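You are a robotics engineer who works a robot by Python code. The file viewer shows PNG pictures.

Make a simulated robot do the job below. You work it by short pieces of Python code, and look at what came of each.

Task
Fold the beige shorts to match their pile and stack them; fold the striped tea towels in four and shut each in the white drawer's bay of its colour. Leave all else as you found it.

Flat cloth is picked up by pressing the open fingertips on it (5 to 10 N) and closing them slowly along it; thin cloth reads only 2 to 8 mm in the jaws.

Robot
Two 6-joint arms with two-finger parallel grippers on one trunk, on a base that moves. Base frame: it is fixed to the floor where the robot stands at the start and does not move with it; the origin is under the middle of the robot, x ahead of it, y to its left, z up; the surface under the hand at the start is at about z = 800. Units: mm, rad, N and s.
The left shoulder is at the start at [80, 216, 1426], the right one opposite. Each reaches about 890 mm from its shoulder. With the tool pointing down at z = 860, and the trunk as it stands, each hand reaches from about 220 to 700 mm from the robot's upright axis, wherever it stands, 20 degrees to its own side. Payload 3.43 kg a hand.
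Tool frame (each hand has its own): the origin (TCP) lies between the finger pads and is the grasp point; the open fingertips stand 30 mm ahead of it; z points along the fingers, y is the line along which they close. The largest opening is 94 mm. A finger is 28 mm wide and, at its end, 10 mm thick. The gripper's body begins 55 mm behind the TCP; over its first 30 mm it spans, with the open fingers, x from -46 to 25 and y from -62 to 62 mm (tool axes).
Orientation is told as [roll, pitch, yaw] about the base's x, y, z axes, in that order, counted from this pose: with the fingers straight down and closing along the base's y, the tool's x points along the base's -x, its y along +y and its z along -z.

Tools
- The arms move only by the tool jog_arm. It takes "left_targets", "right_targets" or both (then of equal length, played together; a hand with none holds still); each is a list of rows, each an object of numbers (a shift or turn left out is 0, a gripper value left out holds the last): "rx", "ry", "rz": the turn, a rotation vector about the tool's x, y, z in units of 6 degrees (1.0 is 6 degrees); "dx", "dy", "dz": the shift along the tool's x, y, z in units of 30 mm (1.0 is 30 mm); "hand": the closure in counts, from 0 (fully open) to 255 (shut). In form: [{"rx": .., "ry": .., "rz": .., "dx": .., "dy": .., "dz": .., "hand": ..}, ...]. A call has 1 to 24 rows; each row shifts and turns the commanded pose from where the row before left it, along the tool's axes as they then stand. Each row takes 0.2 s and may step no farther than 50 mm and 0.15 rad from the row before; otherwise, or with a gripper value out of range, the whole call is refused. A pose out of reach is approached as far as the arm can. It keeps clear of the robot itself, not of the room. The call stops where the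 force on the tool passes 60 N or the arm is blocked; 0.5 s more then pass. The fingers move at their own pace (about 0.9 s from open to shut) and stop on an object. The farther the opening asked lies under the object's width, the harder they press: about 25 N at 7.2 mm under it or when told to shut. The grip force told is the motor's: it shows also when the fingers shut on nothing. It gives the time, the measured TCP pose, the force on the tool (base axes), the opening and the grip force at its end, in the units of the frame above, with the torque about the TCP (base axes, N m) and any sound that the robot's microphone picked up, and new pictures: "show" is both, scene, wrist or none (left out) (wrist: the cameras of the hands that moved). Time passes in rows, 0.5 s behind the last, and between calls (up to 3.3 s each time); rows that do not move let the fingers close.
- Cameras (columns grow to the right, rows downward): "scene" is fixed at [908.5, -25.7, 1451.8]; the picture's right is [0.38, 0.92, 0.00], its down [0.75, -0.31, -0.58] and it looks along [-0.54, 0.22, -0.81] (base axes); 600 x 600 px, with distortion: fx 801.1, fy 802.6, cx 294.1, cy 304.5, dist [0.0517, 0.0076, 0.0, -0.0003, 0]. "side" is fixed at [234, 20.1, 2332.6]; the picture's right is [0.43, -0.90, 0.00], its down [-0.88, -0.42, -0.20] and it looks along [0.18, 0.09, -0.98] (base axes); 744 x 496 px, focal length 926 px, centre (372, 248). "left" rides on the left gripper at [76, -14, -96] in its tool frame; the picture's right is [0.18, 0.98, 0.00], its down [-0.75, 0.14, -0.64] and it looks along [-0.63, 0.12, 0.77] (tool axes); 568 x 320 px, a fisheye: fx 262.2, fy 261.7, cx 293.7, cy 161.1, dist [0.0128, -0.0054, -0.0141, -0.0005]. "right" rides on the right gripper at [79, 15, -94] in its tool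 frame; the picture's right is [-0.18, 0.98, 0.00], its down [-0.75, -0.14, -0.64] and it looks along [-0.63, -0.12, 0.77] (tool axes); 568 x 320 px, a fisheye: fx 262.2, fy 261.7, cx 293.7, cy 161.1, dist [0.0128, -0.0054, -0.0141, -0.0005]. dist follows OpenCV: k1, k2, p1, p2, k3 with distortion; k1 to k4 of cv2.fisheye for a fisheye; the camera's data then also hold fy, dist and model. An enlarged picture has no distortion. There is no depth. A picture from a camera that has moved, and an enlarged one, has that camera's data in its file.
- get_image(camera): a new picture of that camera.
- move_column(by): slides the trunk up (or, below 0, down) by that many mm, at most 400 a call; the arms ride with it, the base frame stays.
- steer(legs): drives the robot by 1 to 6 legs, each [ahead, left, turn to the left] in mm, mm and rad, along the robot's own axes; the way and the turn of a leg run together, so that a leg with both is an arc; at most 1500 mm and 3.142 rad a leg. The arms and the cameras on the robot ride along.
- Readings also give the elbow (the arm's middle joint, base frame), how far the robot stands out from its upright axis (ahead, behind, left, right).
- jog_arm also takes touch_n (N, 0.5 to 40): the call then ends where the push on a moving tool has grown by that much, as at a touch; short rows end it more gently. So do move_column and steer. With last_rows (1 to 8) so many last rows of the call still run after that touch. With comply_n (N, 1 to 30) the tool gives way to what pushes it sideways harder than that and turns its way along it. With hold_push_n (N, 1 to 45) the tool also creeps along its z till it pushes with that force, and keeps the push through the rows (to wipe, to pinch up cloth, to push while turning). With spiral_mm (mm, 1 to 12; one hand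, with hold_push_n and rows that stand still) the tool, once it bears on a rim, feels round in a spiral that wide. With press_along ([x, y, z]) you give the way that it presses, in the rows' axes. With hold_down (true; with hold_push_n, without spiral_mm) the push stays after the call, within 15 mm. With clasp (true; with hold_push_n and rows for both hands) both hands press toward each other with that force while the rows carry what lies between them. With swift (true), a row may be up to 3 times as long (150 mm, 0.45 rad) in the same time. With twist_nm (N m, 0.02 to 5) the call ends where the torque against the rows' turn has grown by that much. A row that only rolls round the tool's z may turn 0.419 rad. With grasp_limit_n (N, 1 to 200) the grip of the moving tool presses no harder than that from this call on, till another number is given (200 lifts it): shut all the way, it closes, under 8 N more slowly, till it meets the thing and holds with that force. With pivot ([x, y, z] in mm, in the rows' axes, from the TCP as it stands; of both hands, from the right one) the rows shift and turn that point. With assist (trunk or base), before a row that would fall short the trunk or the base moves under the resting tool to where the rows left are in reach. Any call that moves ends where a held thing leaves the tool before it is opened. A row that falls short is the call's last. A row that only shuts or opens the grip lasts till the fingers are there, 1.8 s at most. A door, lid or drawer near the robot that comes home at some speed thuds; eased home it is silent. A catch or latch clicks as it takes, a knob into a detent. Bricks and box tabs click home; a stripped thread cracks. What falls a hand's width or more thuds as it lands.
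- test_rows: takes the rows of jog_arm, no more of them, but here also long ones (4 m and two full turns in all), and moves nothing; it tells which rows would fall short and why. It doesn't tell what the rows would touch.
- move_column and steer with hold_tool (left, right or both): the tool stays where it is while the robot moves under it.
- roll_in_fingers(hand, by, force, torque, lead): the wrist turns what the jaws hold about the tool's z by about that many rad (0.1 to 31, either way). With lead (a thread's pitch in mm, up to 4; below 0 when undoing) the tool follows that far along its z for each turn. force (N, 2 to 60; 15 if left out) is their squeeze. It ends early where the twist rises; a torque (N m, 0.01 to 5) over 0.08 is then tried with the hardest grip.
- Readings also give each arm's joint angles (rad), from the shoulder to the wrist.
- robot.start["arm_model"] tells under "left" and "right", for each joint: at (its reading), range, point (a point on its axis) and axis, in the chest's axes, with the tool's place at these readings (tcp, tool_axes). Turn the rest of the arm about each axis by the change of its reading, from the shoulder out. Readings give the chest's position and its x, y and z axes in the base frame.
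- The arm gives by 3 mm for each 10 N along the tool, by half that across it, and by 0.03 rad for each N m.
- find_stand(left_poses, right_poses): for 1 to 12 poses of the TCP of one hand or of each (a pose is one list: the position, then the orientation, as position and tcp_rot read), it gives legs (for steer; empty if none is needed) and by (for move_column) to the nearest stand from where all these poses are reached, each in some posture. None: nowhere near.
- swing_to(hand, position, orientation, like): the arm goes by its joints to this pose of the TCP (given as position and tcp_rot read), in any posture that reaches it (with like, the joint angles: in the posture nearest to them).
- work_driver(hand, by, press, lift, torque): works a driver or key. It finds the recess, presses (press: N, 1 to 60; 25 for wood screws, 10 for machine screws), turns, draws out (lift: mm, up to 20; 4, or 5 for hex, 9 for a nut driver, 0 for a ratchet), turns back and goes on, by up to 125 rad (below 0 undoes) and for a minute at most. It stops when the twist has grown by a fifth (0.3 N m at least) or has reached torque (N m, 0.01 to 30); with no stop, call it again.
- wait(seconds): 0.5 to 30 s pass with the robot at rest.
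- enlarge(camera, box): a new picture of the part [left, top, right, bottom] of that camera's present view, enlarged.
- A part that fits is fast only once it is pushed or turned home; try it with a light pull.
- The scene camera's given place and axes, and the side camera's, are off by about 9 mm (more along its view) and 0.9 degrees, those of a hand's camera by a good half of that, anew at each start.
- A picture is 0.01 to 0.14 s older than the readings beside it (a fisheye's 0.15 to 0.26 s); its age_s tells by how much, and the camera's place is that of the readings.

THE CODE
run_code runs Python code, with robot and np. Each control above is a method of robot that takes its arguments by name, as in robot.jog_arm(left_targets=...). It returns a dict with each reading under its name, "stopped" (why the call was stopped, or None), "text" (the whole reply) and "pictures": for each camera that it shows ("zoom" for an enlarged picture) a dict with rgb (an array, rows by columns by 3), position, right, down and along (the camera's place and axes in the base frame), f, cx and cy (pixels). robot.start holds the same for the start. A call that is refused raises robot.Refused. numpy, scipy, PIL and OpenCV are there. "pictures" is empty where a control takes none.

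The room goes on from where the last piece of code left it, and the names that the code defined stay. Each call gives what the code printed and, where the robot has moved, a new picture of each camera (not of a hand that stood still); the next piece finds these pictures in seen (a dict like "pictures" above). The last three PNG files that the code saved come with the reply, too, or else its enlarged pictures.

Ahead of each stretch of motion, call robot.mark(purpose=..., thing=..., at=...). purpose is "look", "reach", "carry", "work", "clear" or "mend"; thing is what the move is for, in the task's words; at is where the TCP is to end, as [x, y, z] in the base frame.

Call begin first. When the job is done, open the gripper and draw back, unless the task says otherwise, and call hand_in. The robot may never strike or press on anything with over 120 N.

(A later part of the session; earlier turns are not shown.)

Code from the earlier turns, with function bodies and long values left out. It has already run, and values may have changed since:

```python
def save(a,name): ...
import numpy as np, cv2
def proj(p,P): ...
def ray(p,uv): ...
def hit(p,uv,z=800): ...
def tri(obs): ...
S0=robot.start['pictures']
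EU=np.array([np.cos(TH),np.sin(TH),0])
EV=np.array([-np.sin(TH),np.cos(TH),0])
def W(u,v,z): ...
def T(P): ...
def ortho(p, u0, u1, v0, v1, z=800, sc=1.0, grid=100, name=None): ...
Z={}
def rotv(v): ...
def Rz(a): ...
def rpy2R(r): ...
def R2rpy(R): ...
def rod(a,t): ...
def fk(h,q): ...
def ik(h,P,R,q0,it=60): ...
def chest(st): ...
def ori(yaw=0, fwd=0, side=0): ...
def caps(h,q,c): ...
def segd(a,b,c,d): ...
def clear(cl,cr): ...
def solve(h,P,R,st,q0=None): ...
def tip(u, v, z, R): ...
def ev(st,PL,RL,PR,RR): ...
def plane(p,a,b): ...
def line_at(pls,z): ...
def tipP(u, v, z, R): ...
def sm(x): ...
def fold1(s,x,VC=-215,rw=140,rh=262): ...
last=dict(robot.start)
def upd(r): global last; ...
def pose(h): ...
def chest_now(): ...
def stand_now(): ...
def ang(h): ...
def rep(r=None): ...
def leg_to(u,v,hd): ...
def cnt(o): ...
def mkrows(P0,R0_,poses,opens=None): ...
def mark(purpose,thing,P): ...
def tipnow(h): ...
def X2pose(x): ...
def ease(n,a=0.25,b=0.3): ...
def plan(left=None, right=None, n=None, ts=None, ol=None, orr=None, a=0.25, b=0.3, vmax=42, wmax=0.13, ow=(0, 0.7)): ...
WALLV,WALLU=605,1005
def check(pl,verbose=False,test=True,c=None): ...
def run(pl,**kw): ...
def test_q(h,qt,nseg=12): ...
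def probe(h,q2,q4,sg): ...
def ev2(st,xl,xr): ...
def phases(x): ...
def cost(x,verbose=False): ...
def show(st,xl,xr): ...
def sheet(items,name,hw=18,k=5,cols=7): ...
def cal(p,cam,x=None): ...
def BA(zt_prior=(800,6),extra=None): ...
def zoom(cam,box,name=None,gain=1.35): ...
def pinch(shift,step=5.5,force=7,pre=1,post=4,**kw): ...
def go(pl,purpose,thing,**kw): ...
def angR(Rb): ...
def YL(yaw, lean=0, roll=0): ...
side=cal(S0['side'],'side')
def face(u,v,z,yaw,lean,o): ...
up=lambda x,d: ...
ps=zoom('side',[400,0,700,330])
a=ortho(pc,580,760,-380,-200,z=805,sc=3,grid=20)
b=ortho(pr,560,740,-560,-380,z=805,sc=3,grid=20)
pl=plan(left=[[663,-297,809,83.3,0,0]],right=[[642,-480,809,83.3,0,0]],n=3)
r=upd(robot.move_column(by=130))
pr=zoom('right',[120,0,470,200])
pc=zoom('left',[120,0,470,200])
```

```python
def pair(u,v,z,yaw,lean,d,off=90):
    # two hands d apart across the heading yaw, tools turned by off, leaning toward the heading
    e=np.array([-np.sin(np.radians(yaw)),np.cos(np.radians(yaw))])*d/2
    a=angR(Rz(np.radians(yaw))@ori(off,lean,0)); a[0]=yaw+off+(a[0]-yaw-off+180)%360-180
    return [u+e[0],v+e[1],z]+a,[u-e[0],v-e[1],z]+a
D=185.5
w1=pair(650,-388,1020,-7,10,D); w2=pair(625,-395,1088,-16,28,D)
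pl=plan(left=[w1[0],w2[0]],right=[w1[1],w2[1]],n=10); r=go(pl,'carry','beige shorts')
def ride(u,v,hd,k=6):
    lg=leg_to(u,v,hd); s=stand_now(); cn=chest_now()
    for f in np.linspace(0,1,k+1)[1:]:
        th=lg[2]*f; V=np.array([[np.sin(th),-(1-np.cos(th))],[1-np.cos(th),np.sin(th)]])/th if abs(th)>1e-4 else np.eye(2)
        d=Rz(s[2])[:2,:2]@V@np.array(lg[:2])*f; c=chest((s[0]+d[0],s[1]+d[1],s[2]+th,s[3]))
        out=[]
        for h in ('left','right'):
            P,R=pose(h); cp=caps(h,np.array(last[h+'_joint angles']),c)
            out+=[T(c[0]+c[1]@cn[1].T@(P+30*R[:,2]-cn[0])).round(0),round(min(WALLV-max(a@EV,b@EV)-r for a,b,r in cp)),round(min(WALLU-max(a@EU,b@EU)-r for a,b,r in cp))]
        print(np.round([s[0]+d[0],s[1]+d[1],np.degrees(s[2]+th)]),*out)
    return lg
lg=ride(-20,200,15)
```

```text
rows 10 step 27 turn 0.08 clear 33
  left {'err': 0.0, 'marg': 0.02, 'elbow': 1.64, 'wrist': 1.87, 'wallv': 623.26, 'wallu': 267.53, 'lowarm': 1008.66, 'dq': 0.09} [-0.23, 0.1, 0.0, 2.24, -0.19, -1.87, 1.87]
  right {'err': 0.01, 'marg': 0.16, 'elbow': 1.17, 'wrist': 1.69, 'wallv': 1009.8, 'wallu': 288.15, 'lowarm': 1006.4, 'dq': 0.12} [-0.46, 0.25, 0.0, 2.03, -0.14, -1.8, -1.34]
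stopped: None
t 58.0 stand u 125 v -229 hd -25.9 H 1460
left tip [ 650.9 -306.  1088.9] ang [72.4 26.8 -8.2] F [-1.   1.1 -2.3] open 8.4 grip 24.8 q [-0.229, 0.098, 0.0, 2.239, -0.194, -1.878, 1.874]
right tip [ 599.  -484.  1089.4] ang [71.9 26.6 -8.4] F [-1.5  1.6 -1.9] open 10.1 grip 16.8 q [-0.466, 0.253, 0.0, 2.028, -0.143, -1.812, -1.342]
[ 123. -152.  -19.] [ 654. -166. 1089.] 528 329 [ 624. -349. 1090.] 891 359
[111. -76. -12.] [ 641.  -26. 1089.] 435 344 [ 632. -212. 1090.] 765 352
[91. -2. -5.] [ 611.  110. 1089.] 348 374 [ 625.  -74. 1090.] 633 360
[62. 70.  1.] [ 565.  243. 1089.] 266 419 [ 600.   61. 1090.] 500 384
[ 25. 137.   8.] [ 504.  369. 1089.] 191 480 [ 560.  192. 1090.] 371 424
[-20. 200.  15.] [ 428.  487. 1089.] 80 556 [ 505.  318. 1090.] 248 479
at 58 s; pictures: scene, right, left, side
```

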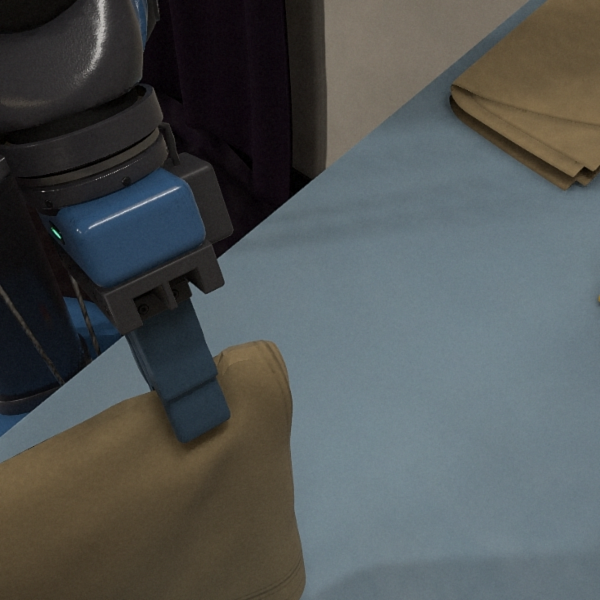

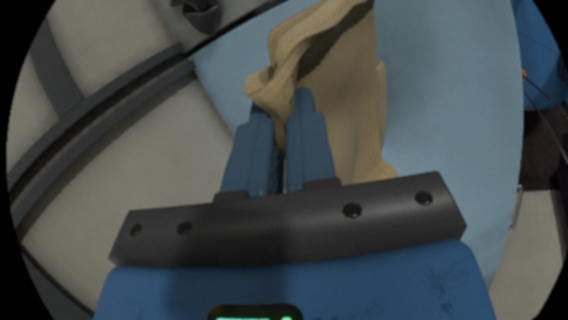

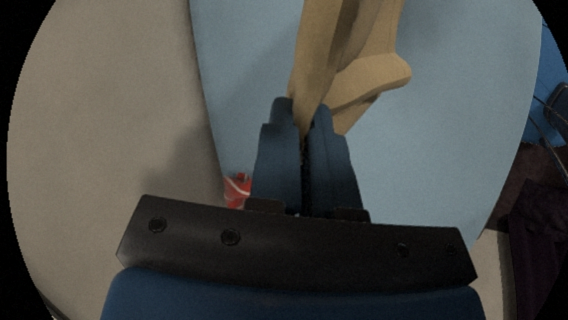

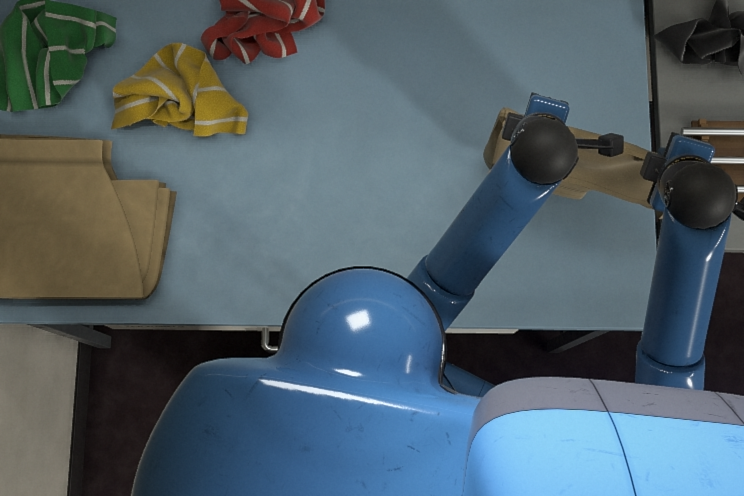

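```python
mark('carry','beige shorts',W(505,318,1115))
r=upd(robot.steer(legs=[lg])); rep(r)
pr=zoom('right',[120,0,470,200]); pc=zoom('left',[120,0,470,200])
save(np.clip(np.hstack([pc['rgb']*1.5,pr['rgb']*1.6]),0,255),'z1.png')
```

```text
stopped: None
t 61.6 stand u -22 v 201 hd 15.0 H 1460
left tip [ 425.8  487.1 1088.7] ang [117.9  25.1  12.4] F [-0.8  0.4 -0.3] open 8.4 grip 25.2 q [-0.225, 0.099, 0.0, 2.238, -0.19, -1.88, 1.871]
right tip [ 503.   318.3 1089. ] ang [117.6  25.1  12.1] F [-2.3 -0.2 -1.4] open 10.1 grip 16.7 q [-0.466, 0.253, 0.0, 2.026, -0.145, -1.812, -1.342]
at 62 s; pictures: scene, right, left, side, z1.png
```

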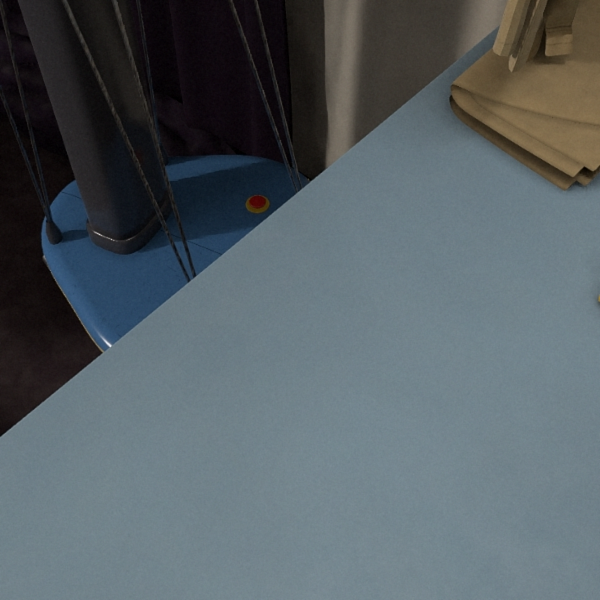

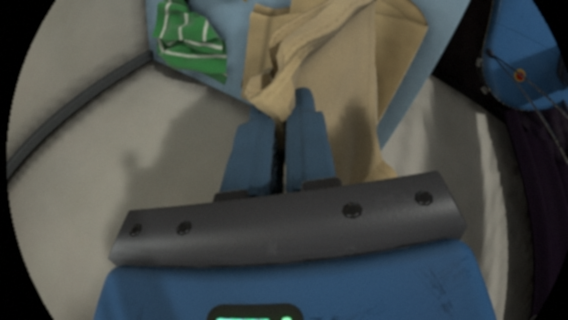

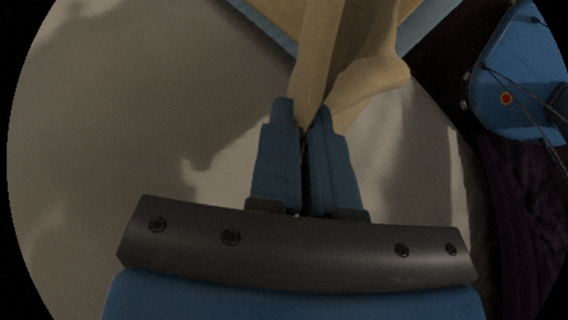

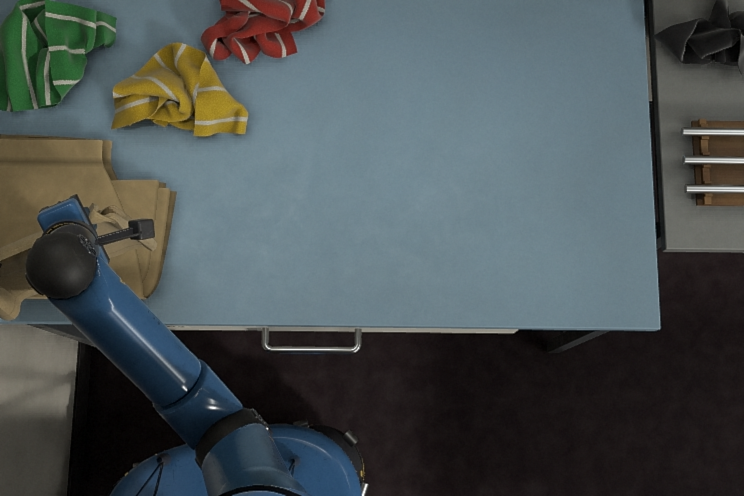

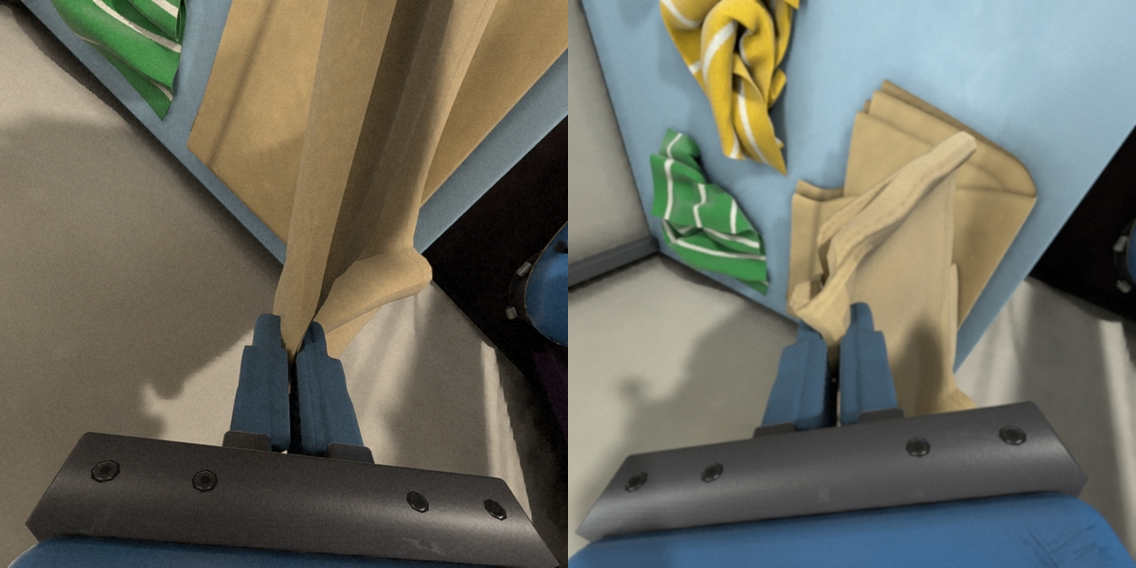

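```python
def regrip(pl,hs=('left','right')):
    for h in hs:
        if h in pl['rows']: pl['rows'][h][0]['hand']=255
    return pl
VP=521-D/2
w1=pair(600,VP-8,1090,8,32,D); w2=pair(700,VP,1072,0,36,D)
pl=regrip(plan(left=[w1[0],w2[0]],right=[w1[1],w2[1]],n=12,b=0.45)); r=go(pl,'carry','beige shorts')
a=zoom('side',[0,40,260,320],'z2.png',1.5)
pr=zoom('right',[120,0,470,200]); pc=zoom('left',[120,0,470,200])
save(np.clip(np.hstack([pc['rgb']*1.5,pr['rgb']*1.6]),0,255),'z1.png')
```

```text
rows 12 step 31 turn 0.06 clear 33
  left {'err': 0.0, 'marg': 0.14, 'elbow': 1.2, 'wrist': 1.26, 'wallv': 36.0, 'wallu': 285.82, 'lowarm': 1052.19, 'dq': 0.12} [-0.1, 0.68, 0.0, 1.2, 0.1, -1.26, 1.41]
  right {'err': 0.03, 'marg': 0.2, 'elbow': 1.29, 'wrist': 1.39, 'wallv': 221.52, 'wallu': 285.84, 'lowarm': 1068.16, 'dq': 0.09} [-0.36, 0.63, 0.0, 1.29, -0.35, -1.39, -0.98]
stopped: None
t 66.9 stand u -21 v 198 hd 15.0 H 1460
left tip [ 700.9  519.4 1072.4] ang [90.3 36.   0.3] F [-1.8 -0.1 -2.2] open 8.2 grip 24.7 q [-0.099, 0.677, 0.0, 1.206, 0.096, -1.262, 1.412]
right tip [ 700.7  334.  1072.8] ang [90.  36.1  0.2] F [-3.6  1.3  0. ] open 10.1 grip 16.9 q [-0.361, 0.628, 0.0, 1.293, -0.356, -1.396, -0.977]
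at 67 s; pictures: scene, right, left, side, z2.png, z1.png
```

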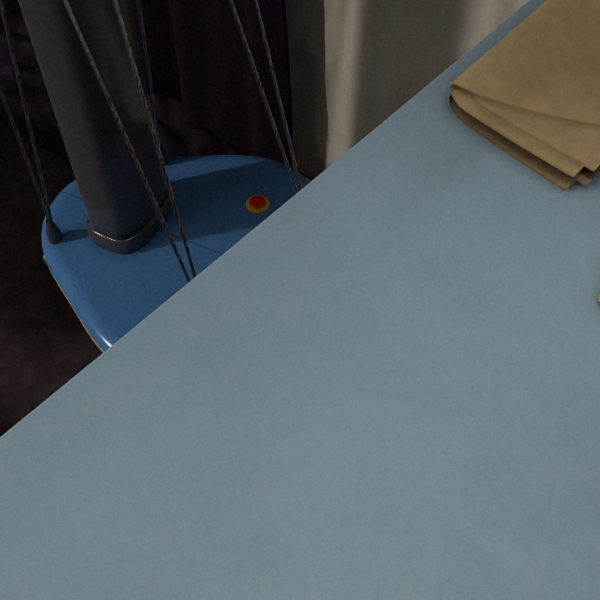

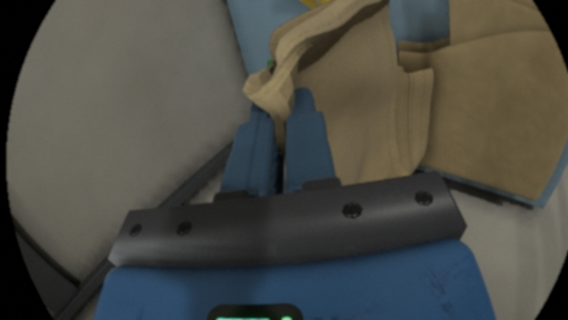

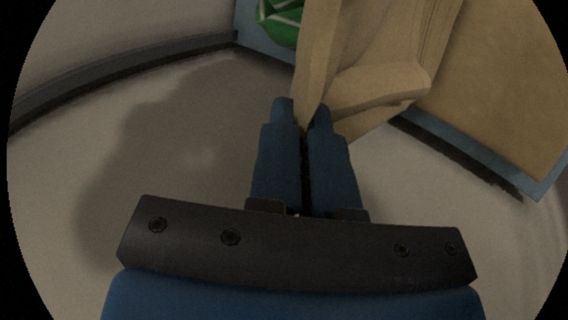

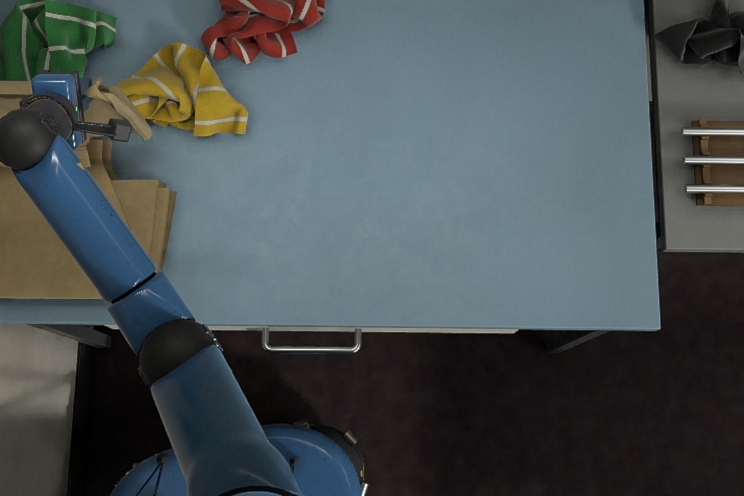

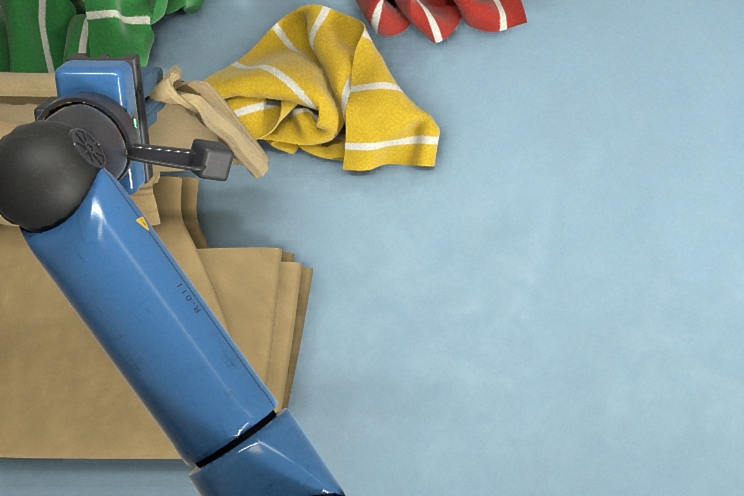

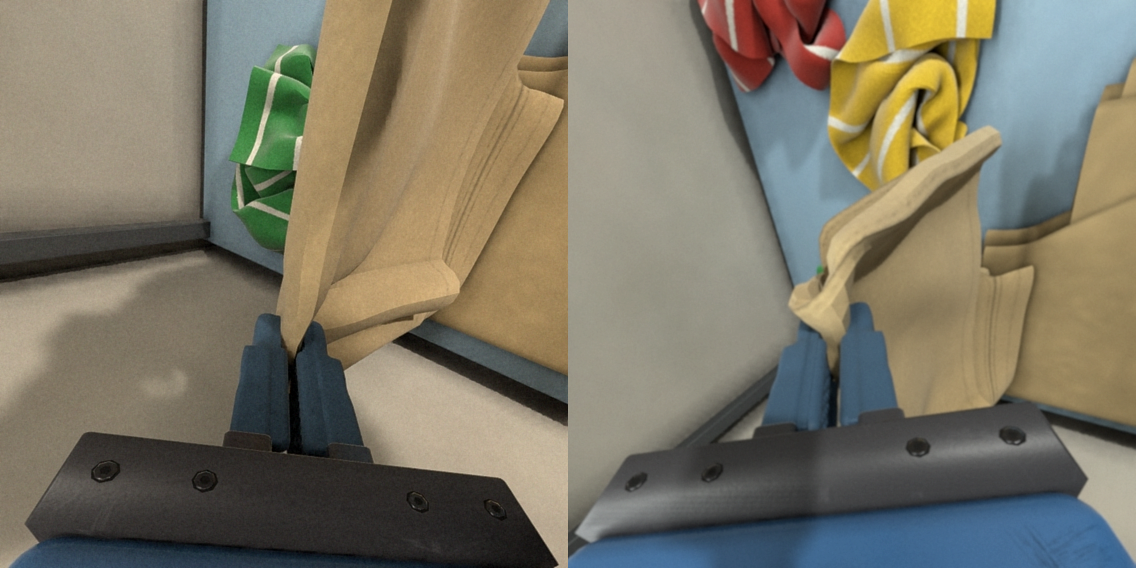

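```python
X=tri([(pc,(563,97)),(pr,(465,267)),(a,(160,222))]); print('my waist corner',T(X[0]),X[1])
X=tri([(pr,(418,231)),(side,(112,141))]); print('pile lower waist corner',T(X[0]),X[1])
X=tri([(pr,(416,247)),(side,(103,140)),(cal(Z['b'],'left'),(349,444))]); print('pile top waist corner',T(X[0]),X[1])
X=tri([(pr,(537,99)),(side,(159,181)),(cal(Z['b'],'left'),(279,413)),(cal(S0['scene'],'scene'),(592,173))]); print('pile top hem corner',T(X[0]),X[1])
X=tri([(pr,(428,131)),(a,(267,175))]); print('my hem corner',T(X[0]),X[1])
pr2=zoom('right',[380,0,568,230]); pc2=zoom('left',[380,0,568,230])
save(np.clip(np.hstack([pc2['rgb']*1.6,pr2['rgb']*1.6]),0,255),'z1.png')
```

```text
my waist corner [658.2 390.3 833.7] [0.4, 2.0, 1.7]
pile lower waist corner [761.  413.3 641.4] [0.7, 0.7]
pile top waist corner [707.4 377.8 819. ] [3.6, 2.5, 2.6]
pile top hem corner [637.5 278.7 814.9] [1.3, 1.2, 3.6, 2.3]
my hem corner [692.3 280.7 876.1] [1.9, 1.9]
at 67 s; pictures: z1.png
```

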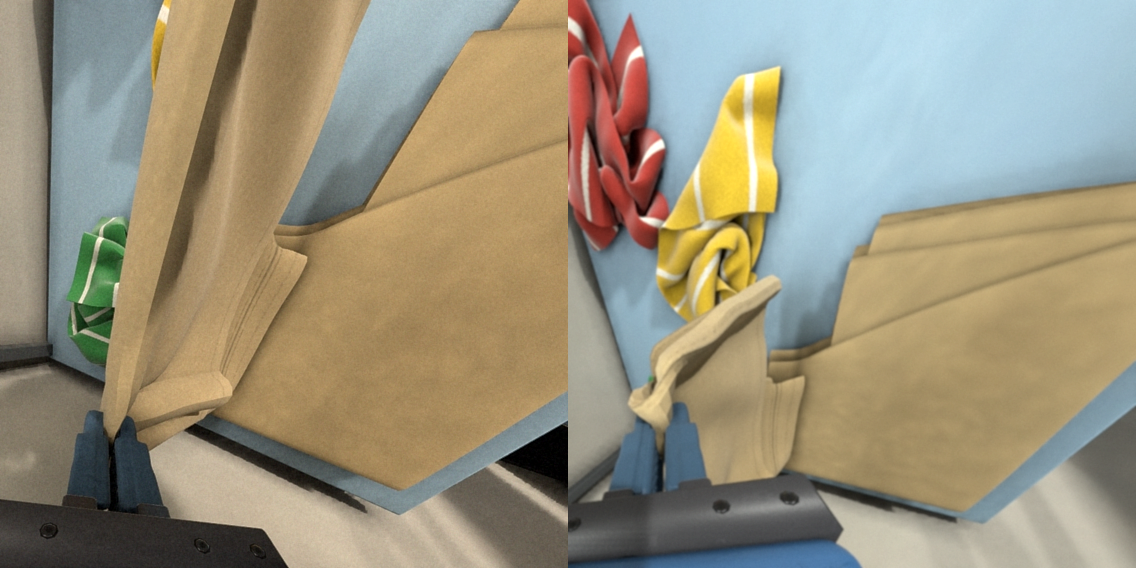

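```python
w2=pair(708,VP,1094,0,36,D)
pl=plan(left=[w2[0]],right=[w2[1]],n=3); r=go(pl,'mend','beige shorts')
a=zoom('side',[0,40,260,320],'z2.png',1.5)
pr=zoom('right',[250,0,520,200]); pc=zoom('left',[250,0,520,200])
save(np.clip(np.hstack([pc['rgb']*1.5,pr['rgb']*1.6]),0,255),'z1.png')
```

```text
rows 3 step 9 turn 0.00 clear 33
  left {'err': 0.04, 'marg': 0.71, 'elbow': 1.2, 'wrist': 1.27, 'wallv': 36.0, 'wallu': 277.85, 'lowarm': 1105.81, 'dq': 0.02} [-0.1, 0.72, 0.0, 1.2, 0.1, -1.3, 1.41]
  right {'err': 0.04, 'marg': 0.57, 'elbow': 1.29, 'wrist': 1.41, 'wallv': 221.52, 'wallu': 277.84, 'lowarm': 1105.93, 'dq': 0.02} [-0.36, 0.67, 0.0, 1.29, -0.35, -1.43, -1.0]
stopped: None
t 68.2 stand u -20 v 198 hd 15.0 H 1460
left tip [ 708.   520.8 1094.3] ang [89.7 35.8 -0.3] F [-1.8 -2.5 -1.9] open 8.2 grip 25.1 q [-0.098, 0.717, 0.0, 1.203, 0.103, -1.302, 1.407]
right tip [ 708.2  334.8 1093.9] ang [90.  35.6 -0.1] F [-2.8 -0.5 -1.5] open 10.1 grip 16.8 q [-0.354, 0.67, 0.0, 1.29, -0.347, -1.44, -1.002]
at 69 s; pictures: scene, right, left, side, z2.png, z1.png
```

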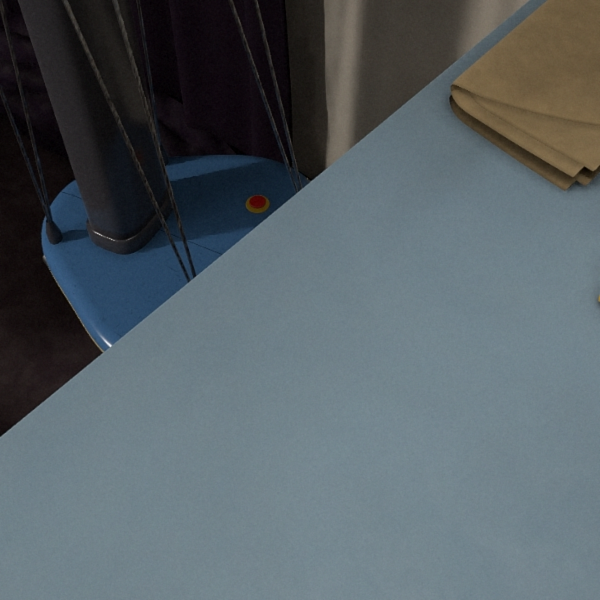

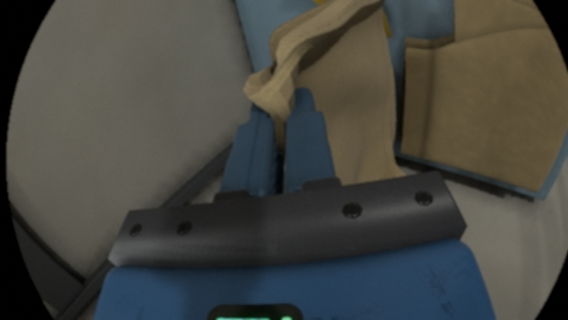

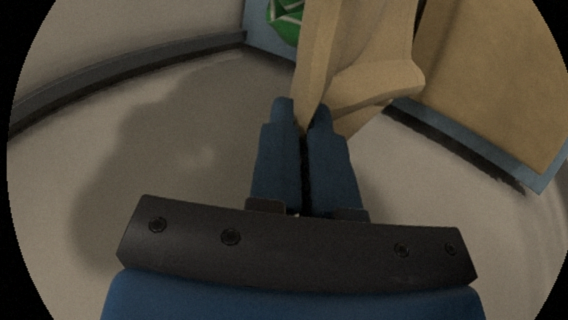

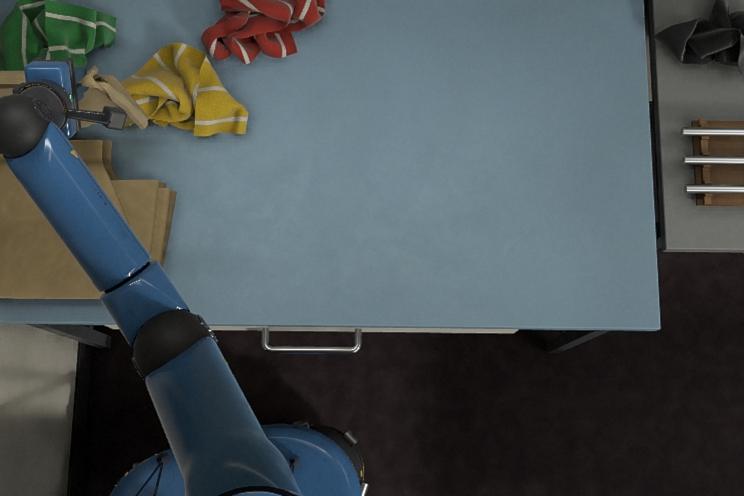

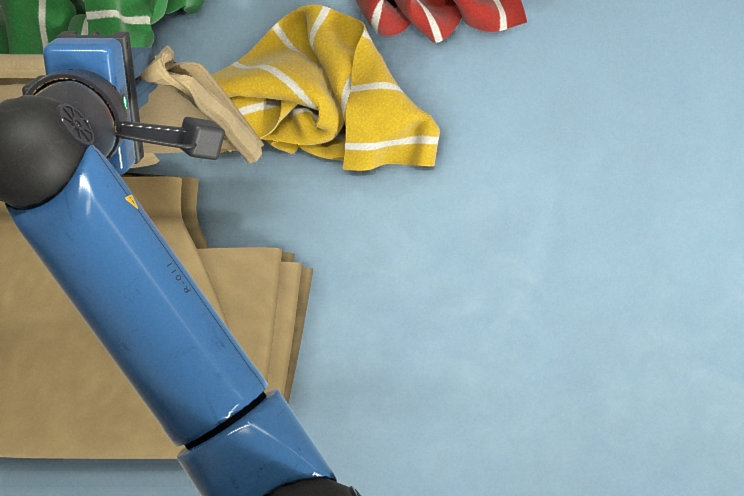

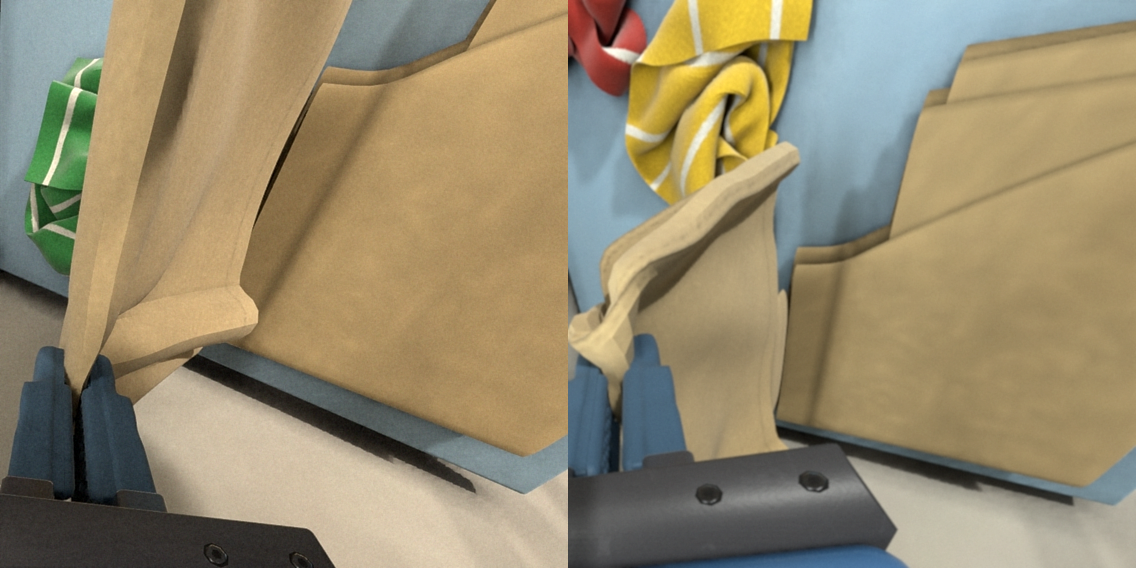

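```python
ws=[pair(707,VP,1078,0,36,D),pair(672,VP,1044,0,38,D),pair(617,VP,986,0,42,D),pair(532,VP,898,0,50,D),pair(478,VP,856,0,55,D)]
pl=plan(left=[w[0] for w in ws],right=[w[1] for w in ws],n=18,a=0.3,b=0.35); r=go(pl,'carry','beige shorts')
a=zoom('side',[0,100,220,340]); im=ortho(a,390,760,220,640,z=828,sc=1.8,grid=50); save(np.clip(im*1.35,0,255),'o1.png')
pr=zoom('right',[120,0,470,200]); pc=zoom('left',[120,0,470,200])
save(np.clip(np.hstack([pc['rgb']*1.5,pr['rgb']*1.6]),0,255),'z1.png')
zoom('scene',[430,0,600,200],'z2.png',1.6);
```

```text
rows 18 step 25 turn 0.03 clear 33
  left {'err': 0.02, 'marg': 0.72, 'elbow': 1.18, 'wrist': 0.49, 'wallv': 35.79, 'wallu': 277.88, 'lowarm': 849.28, 'dq': 0.08} [0.06, -0.11, 0.0, 1.46, 0.58, -0.49, 0.86]
  right {'err': 0.02, 'marg': 0.58, 'elbow': 1.24, 'wrist': 1.03, 'wallv': 221.5, 'wallu': 277.62, 'lowarm': 849.29, 'dq': 0.1} [-0.82, 0.09, 0.0, 1.24, -1.0, -1.03, -0.08]
stopped: None
t 75.8 stand u -21 v 198 hd 15.0 H 1460
left tip [478.  521.5 855.8] ang [89.5 55.  -0.2] F [ 0.1 -0.8 -1.7] open 8.2 grip 25.5 q [0.059, -0.105, 0.0, 1.457, 0.588, -0.489, 0.843]
right tip [479.1 335.4 854.7] ang [90.3 55.4  0.2] F [-3.4 -1.   0.9] open 10.1 grip 16.6 q [-0.817, 0.091, 0.0, 1.23, -1.011, -1.026, -0.068]
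at 76 s; pictures: scene, right, left, side, o1.png, z1.png, z2.png
```

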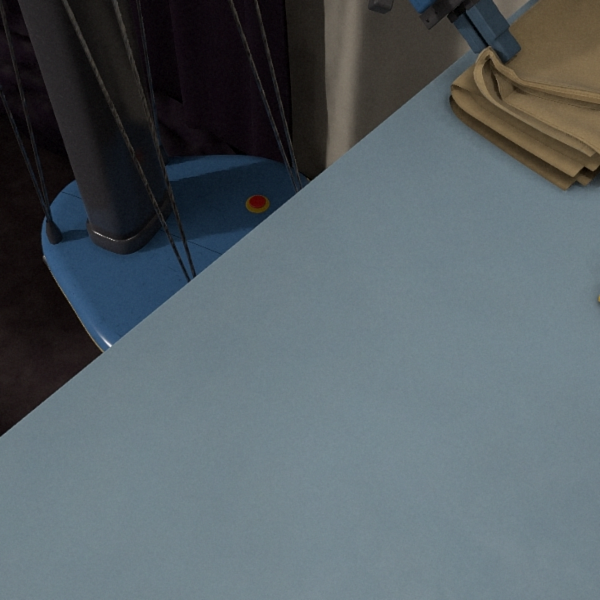

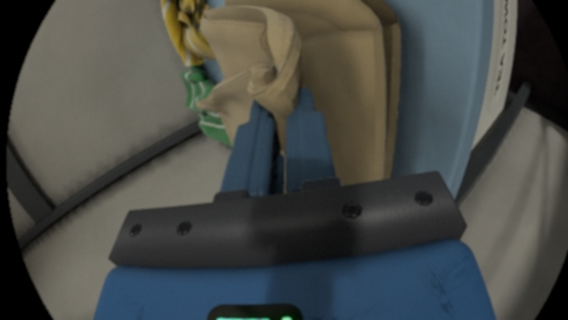

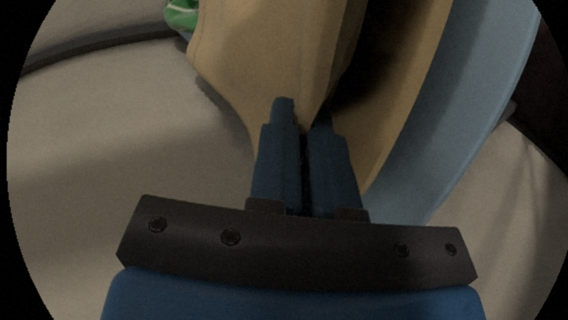

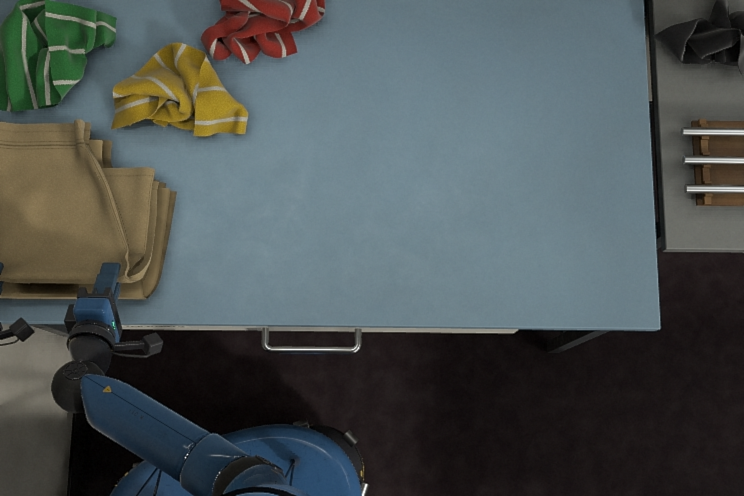

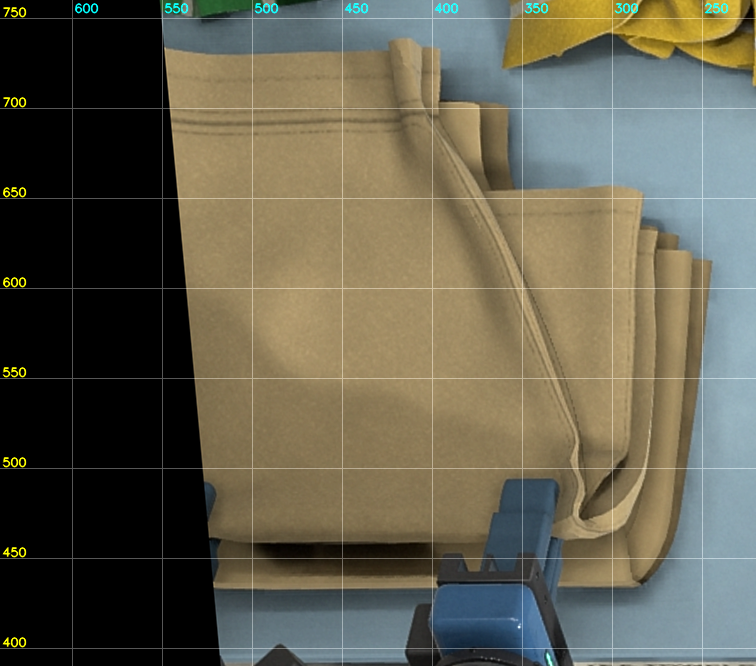

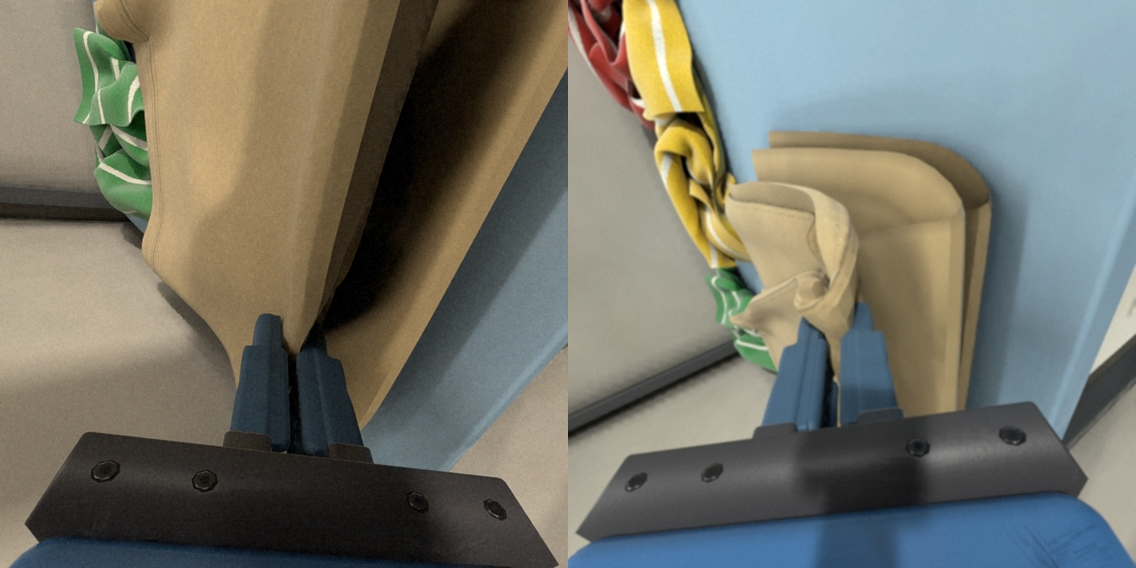

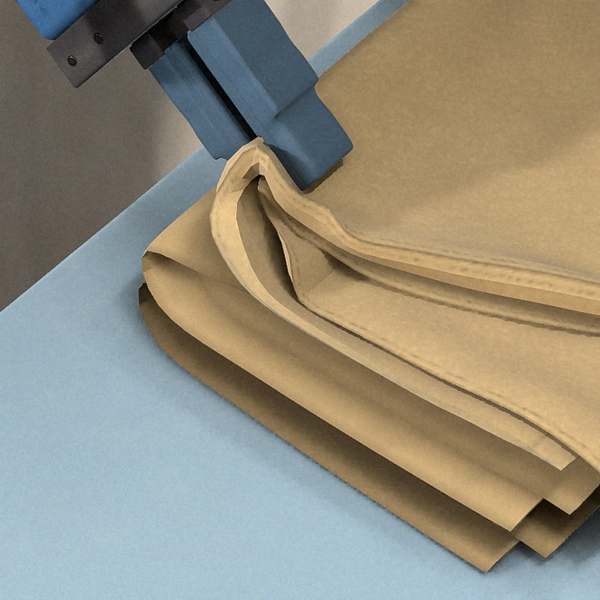

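```python
w=pair(457,VP-8,848,0,57,D)
pl=plan(left=[w[0]],right=[w[1]],n=5); r=go(pl,'carry','beige shorts')
a=zoom('side',[0,100,220,340]); im=ortho(a,390,760,220,640,z=828,sc=1.8,grid=50); save(np.clip(im*1.35,0,255),'o1.png')
pr=zoom('right',[120,0,470,200]); pc=zoom('left',[120,0,470,200])
save(np.clip(np.hstack([pc['rgb']*1.5,pr['rgb']*1.6]),0,255),'z1.png')
zoom('scene',[430,0,600,200],'z2.png',1.6);
```

```text
rows 5 step 6 turn 0.01 clear 34
  left {'err': 0.05, 'marg': 0.99, 'elbow': 1.46, 'wrist': 0.42, 'wallv': 36.36, 'wallu': 514.2, 'lowarm': 837.48, 'dq': 0.03} [0.06, -0.16, 0.0, 1.46, 0.7, -0.42, 0.73]
  right {'err': 0.03, 'marg': 0.95, 'elbow': 1.23, 'wrist': 1.03, 'wallv': 222.81, 'wallu': 513.29, 'lowarm': 837.48, 'dq': 0.02} [-0.87, 0.05, 0.0, 1.24, -1.06, -1.06, 0.01]
stopped: None
t 77.2 stand u -21 v 198 hd 15.0 H 1460
left tip [457.1 513.1 847.8] ang [90.3 57.1  0.1] F [-0.4  0.1 -0.3] open 8.2 grip 25.0 q [0.058, -0.164, 0.0, 1.463, 0.703, -0.417, 0.737]
right tip [457.  327.3 848.5] ang [89.5 56.7 -0.4] F [-2.5  3.1  1.4] open 10.1 grip 17.1 q [-0.871, 0.051, 0.0, 1.243, -1.054, -1.061, 0.009]
at 77 s; pictures: scene, right, left, side, o1.png, z1.png, z2.png
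```

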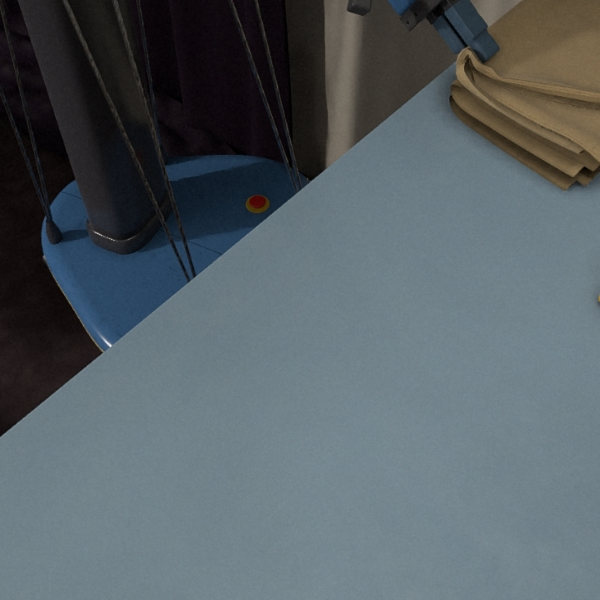

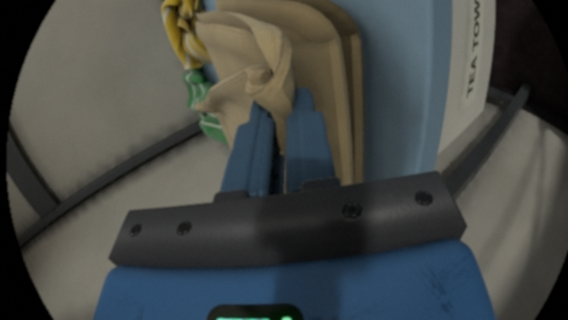

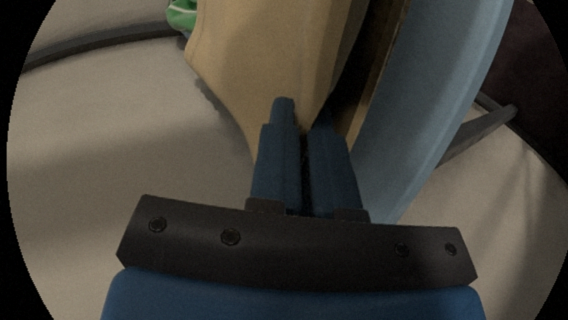

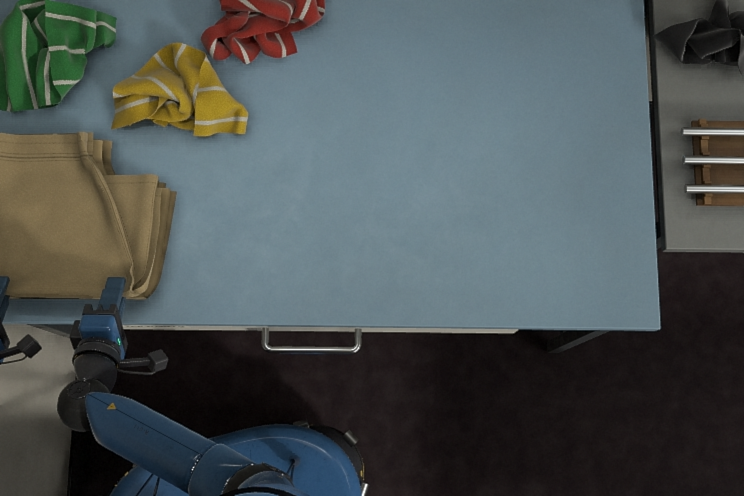

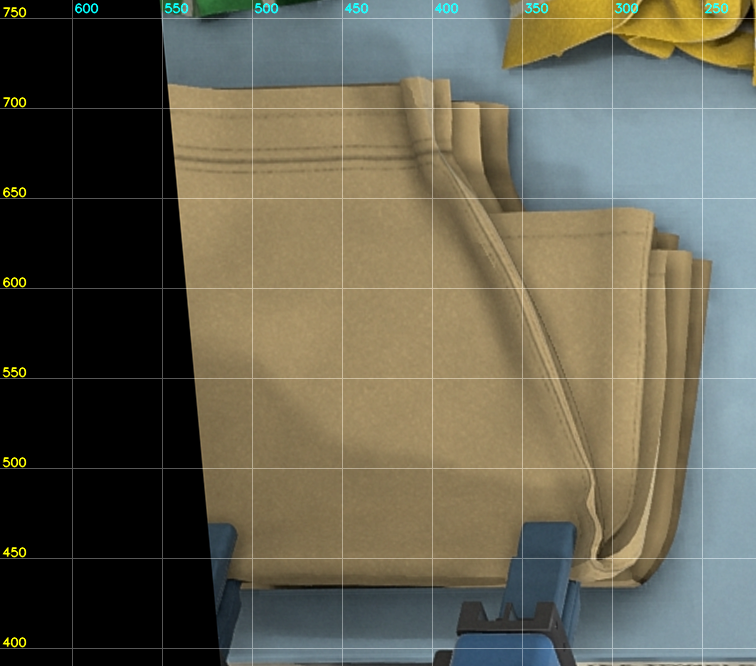

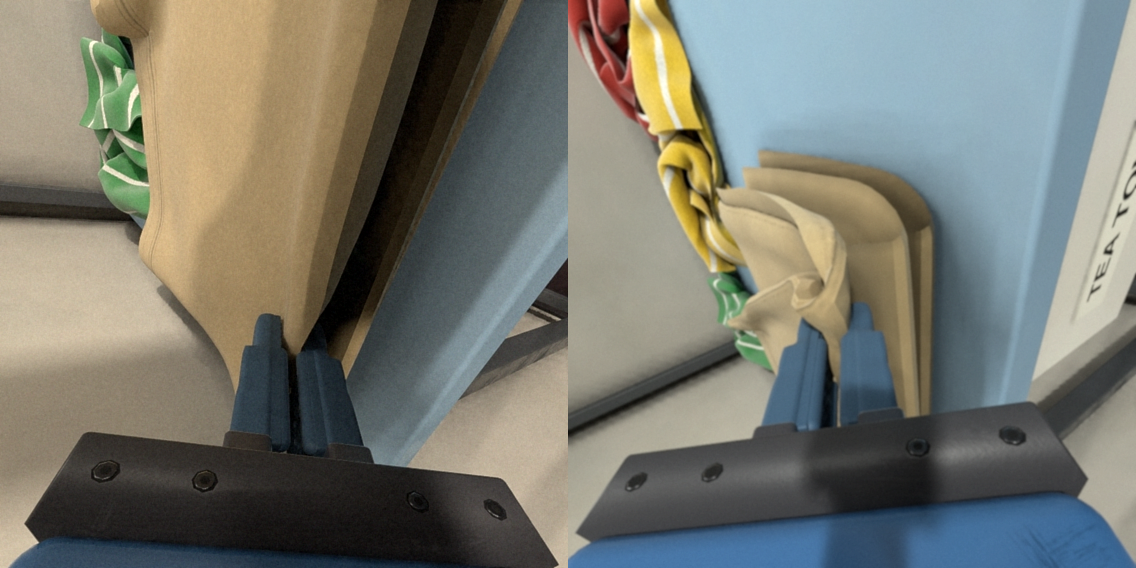

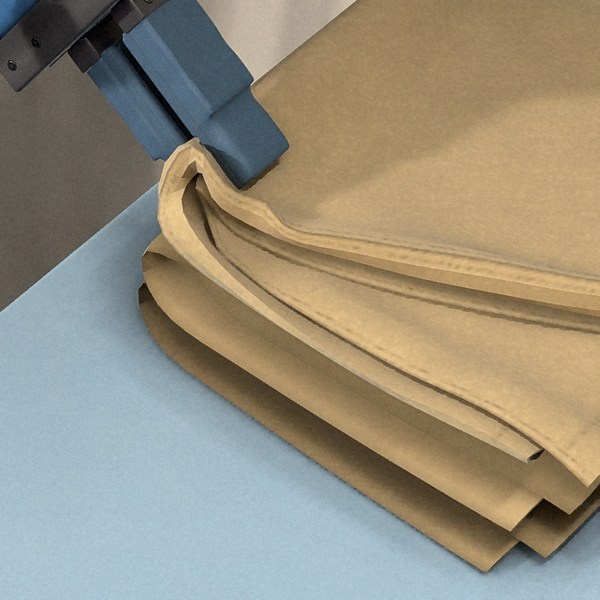

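```python
w0=pair(456,VP-8,850,0,57,D); w1=pair(420,VP-9,853,0,57,D); w2=pair(385,VP-14,880,0,52,D)
pl=plan(left=[w1[0],w2[0]],right=[w1[1],w2[1]],n=8,a=0.5)
for h in pl['rows']: pl['rows'][h]=[{'hand':int(cnt(26)),'dy':-0.08}]+pl['rows'][h]
pl['n']+=1
for h in pl['poses']: pl['poses'][h]=[pose(h)]+pl['poses'][h]
r=go(pl,'clear','beige shorts')
a=zoom('side',[0,100,220,340]); im=ortho(a,390,760,220,640,z=835,sc=1.8,grid=50); save(np.clip(im*1.35,0,255),'o1.png')
pr=zoom('right',[100,0,450,200]); pc=zoom('left',[100,0,450,200])
save(np.clip(np.hstack([pc['rgb']*1.5,pr['rgb']*1.6]),0,255),'z1.png')
zoom('scene',[430,0,600,200],'z2.png',1.6);
```

```text
rows 9 step 15 turn 0.03 clear 33
  left {'err': 0.02, 'marg': 0.78, 'elbow': 1.46, 'wrist': 0.42, 'wallv': 43.88, 'wallu': 532.49, 'lowarm': 837.03, 'dq': 0.08} [0.12, -0.36, 0.0, 1.78, 0.53, -0.62, 0.88]
  right {'err': 0.02, 'marg': 0.72, 'elbow': 1.24, 'wrist': 1.06, 'wallv': 229.2, 'wallu': 532.58, 'lowarm': 838.46, 'dq': 0.07} [-1.03, -0.07, 0.0, 1.53, -0.91, -1.29, -0.08]
stopped: None
t 80.0 stand u -21 v 198 hd 15.0 H 1460
left tip [386.8 506.9 881.7] ang [90.2 52.4  0.1] F [-0.3  1.5 -0.7] open 26.2 grip 0.0 q [0.117, -0.36, 0.0, 1.785, 0.529, -0.614, 0.89]
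right tip [386.2 321.6 880.7] ang [90.4 52.4  0. ] F [-2.1 -2.2  1.5] open 26.2 grip 0.1 q [-1.033, -0.07, 0.0, 1.531, -0.918, -1.285, -0.089]
at 80 s; pictures: scene, right, left, side, o1.png, z1.png, z2.png
```

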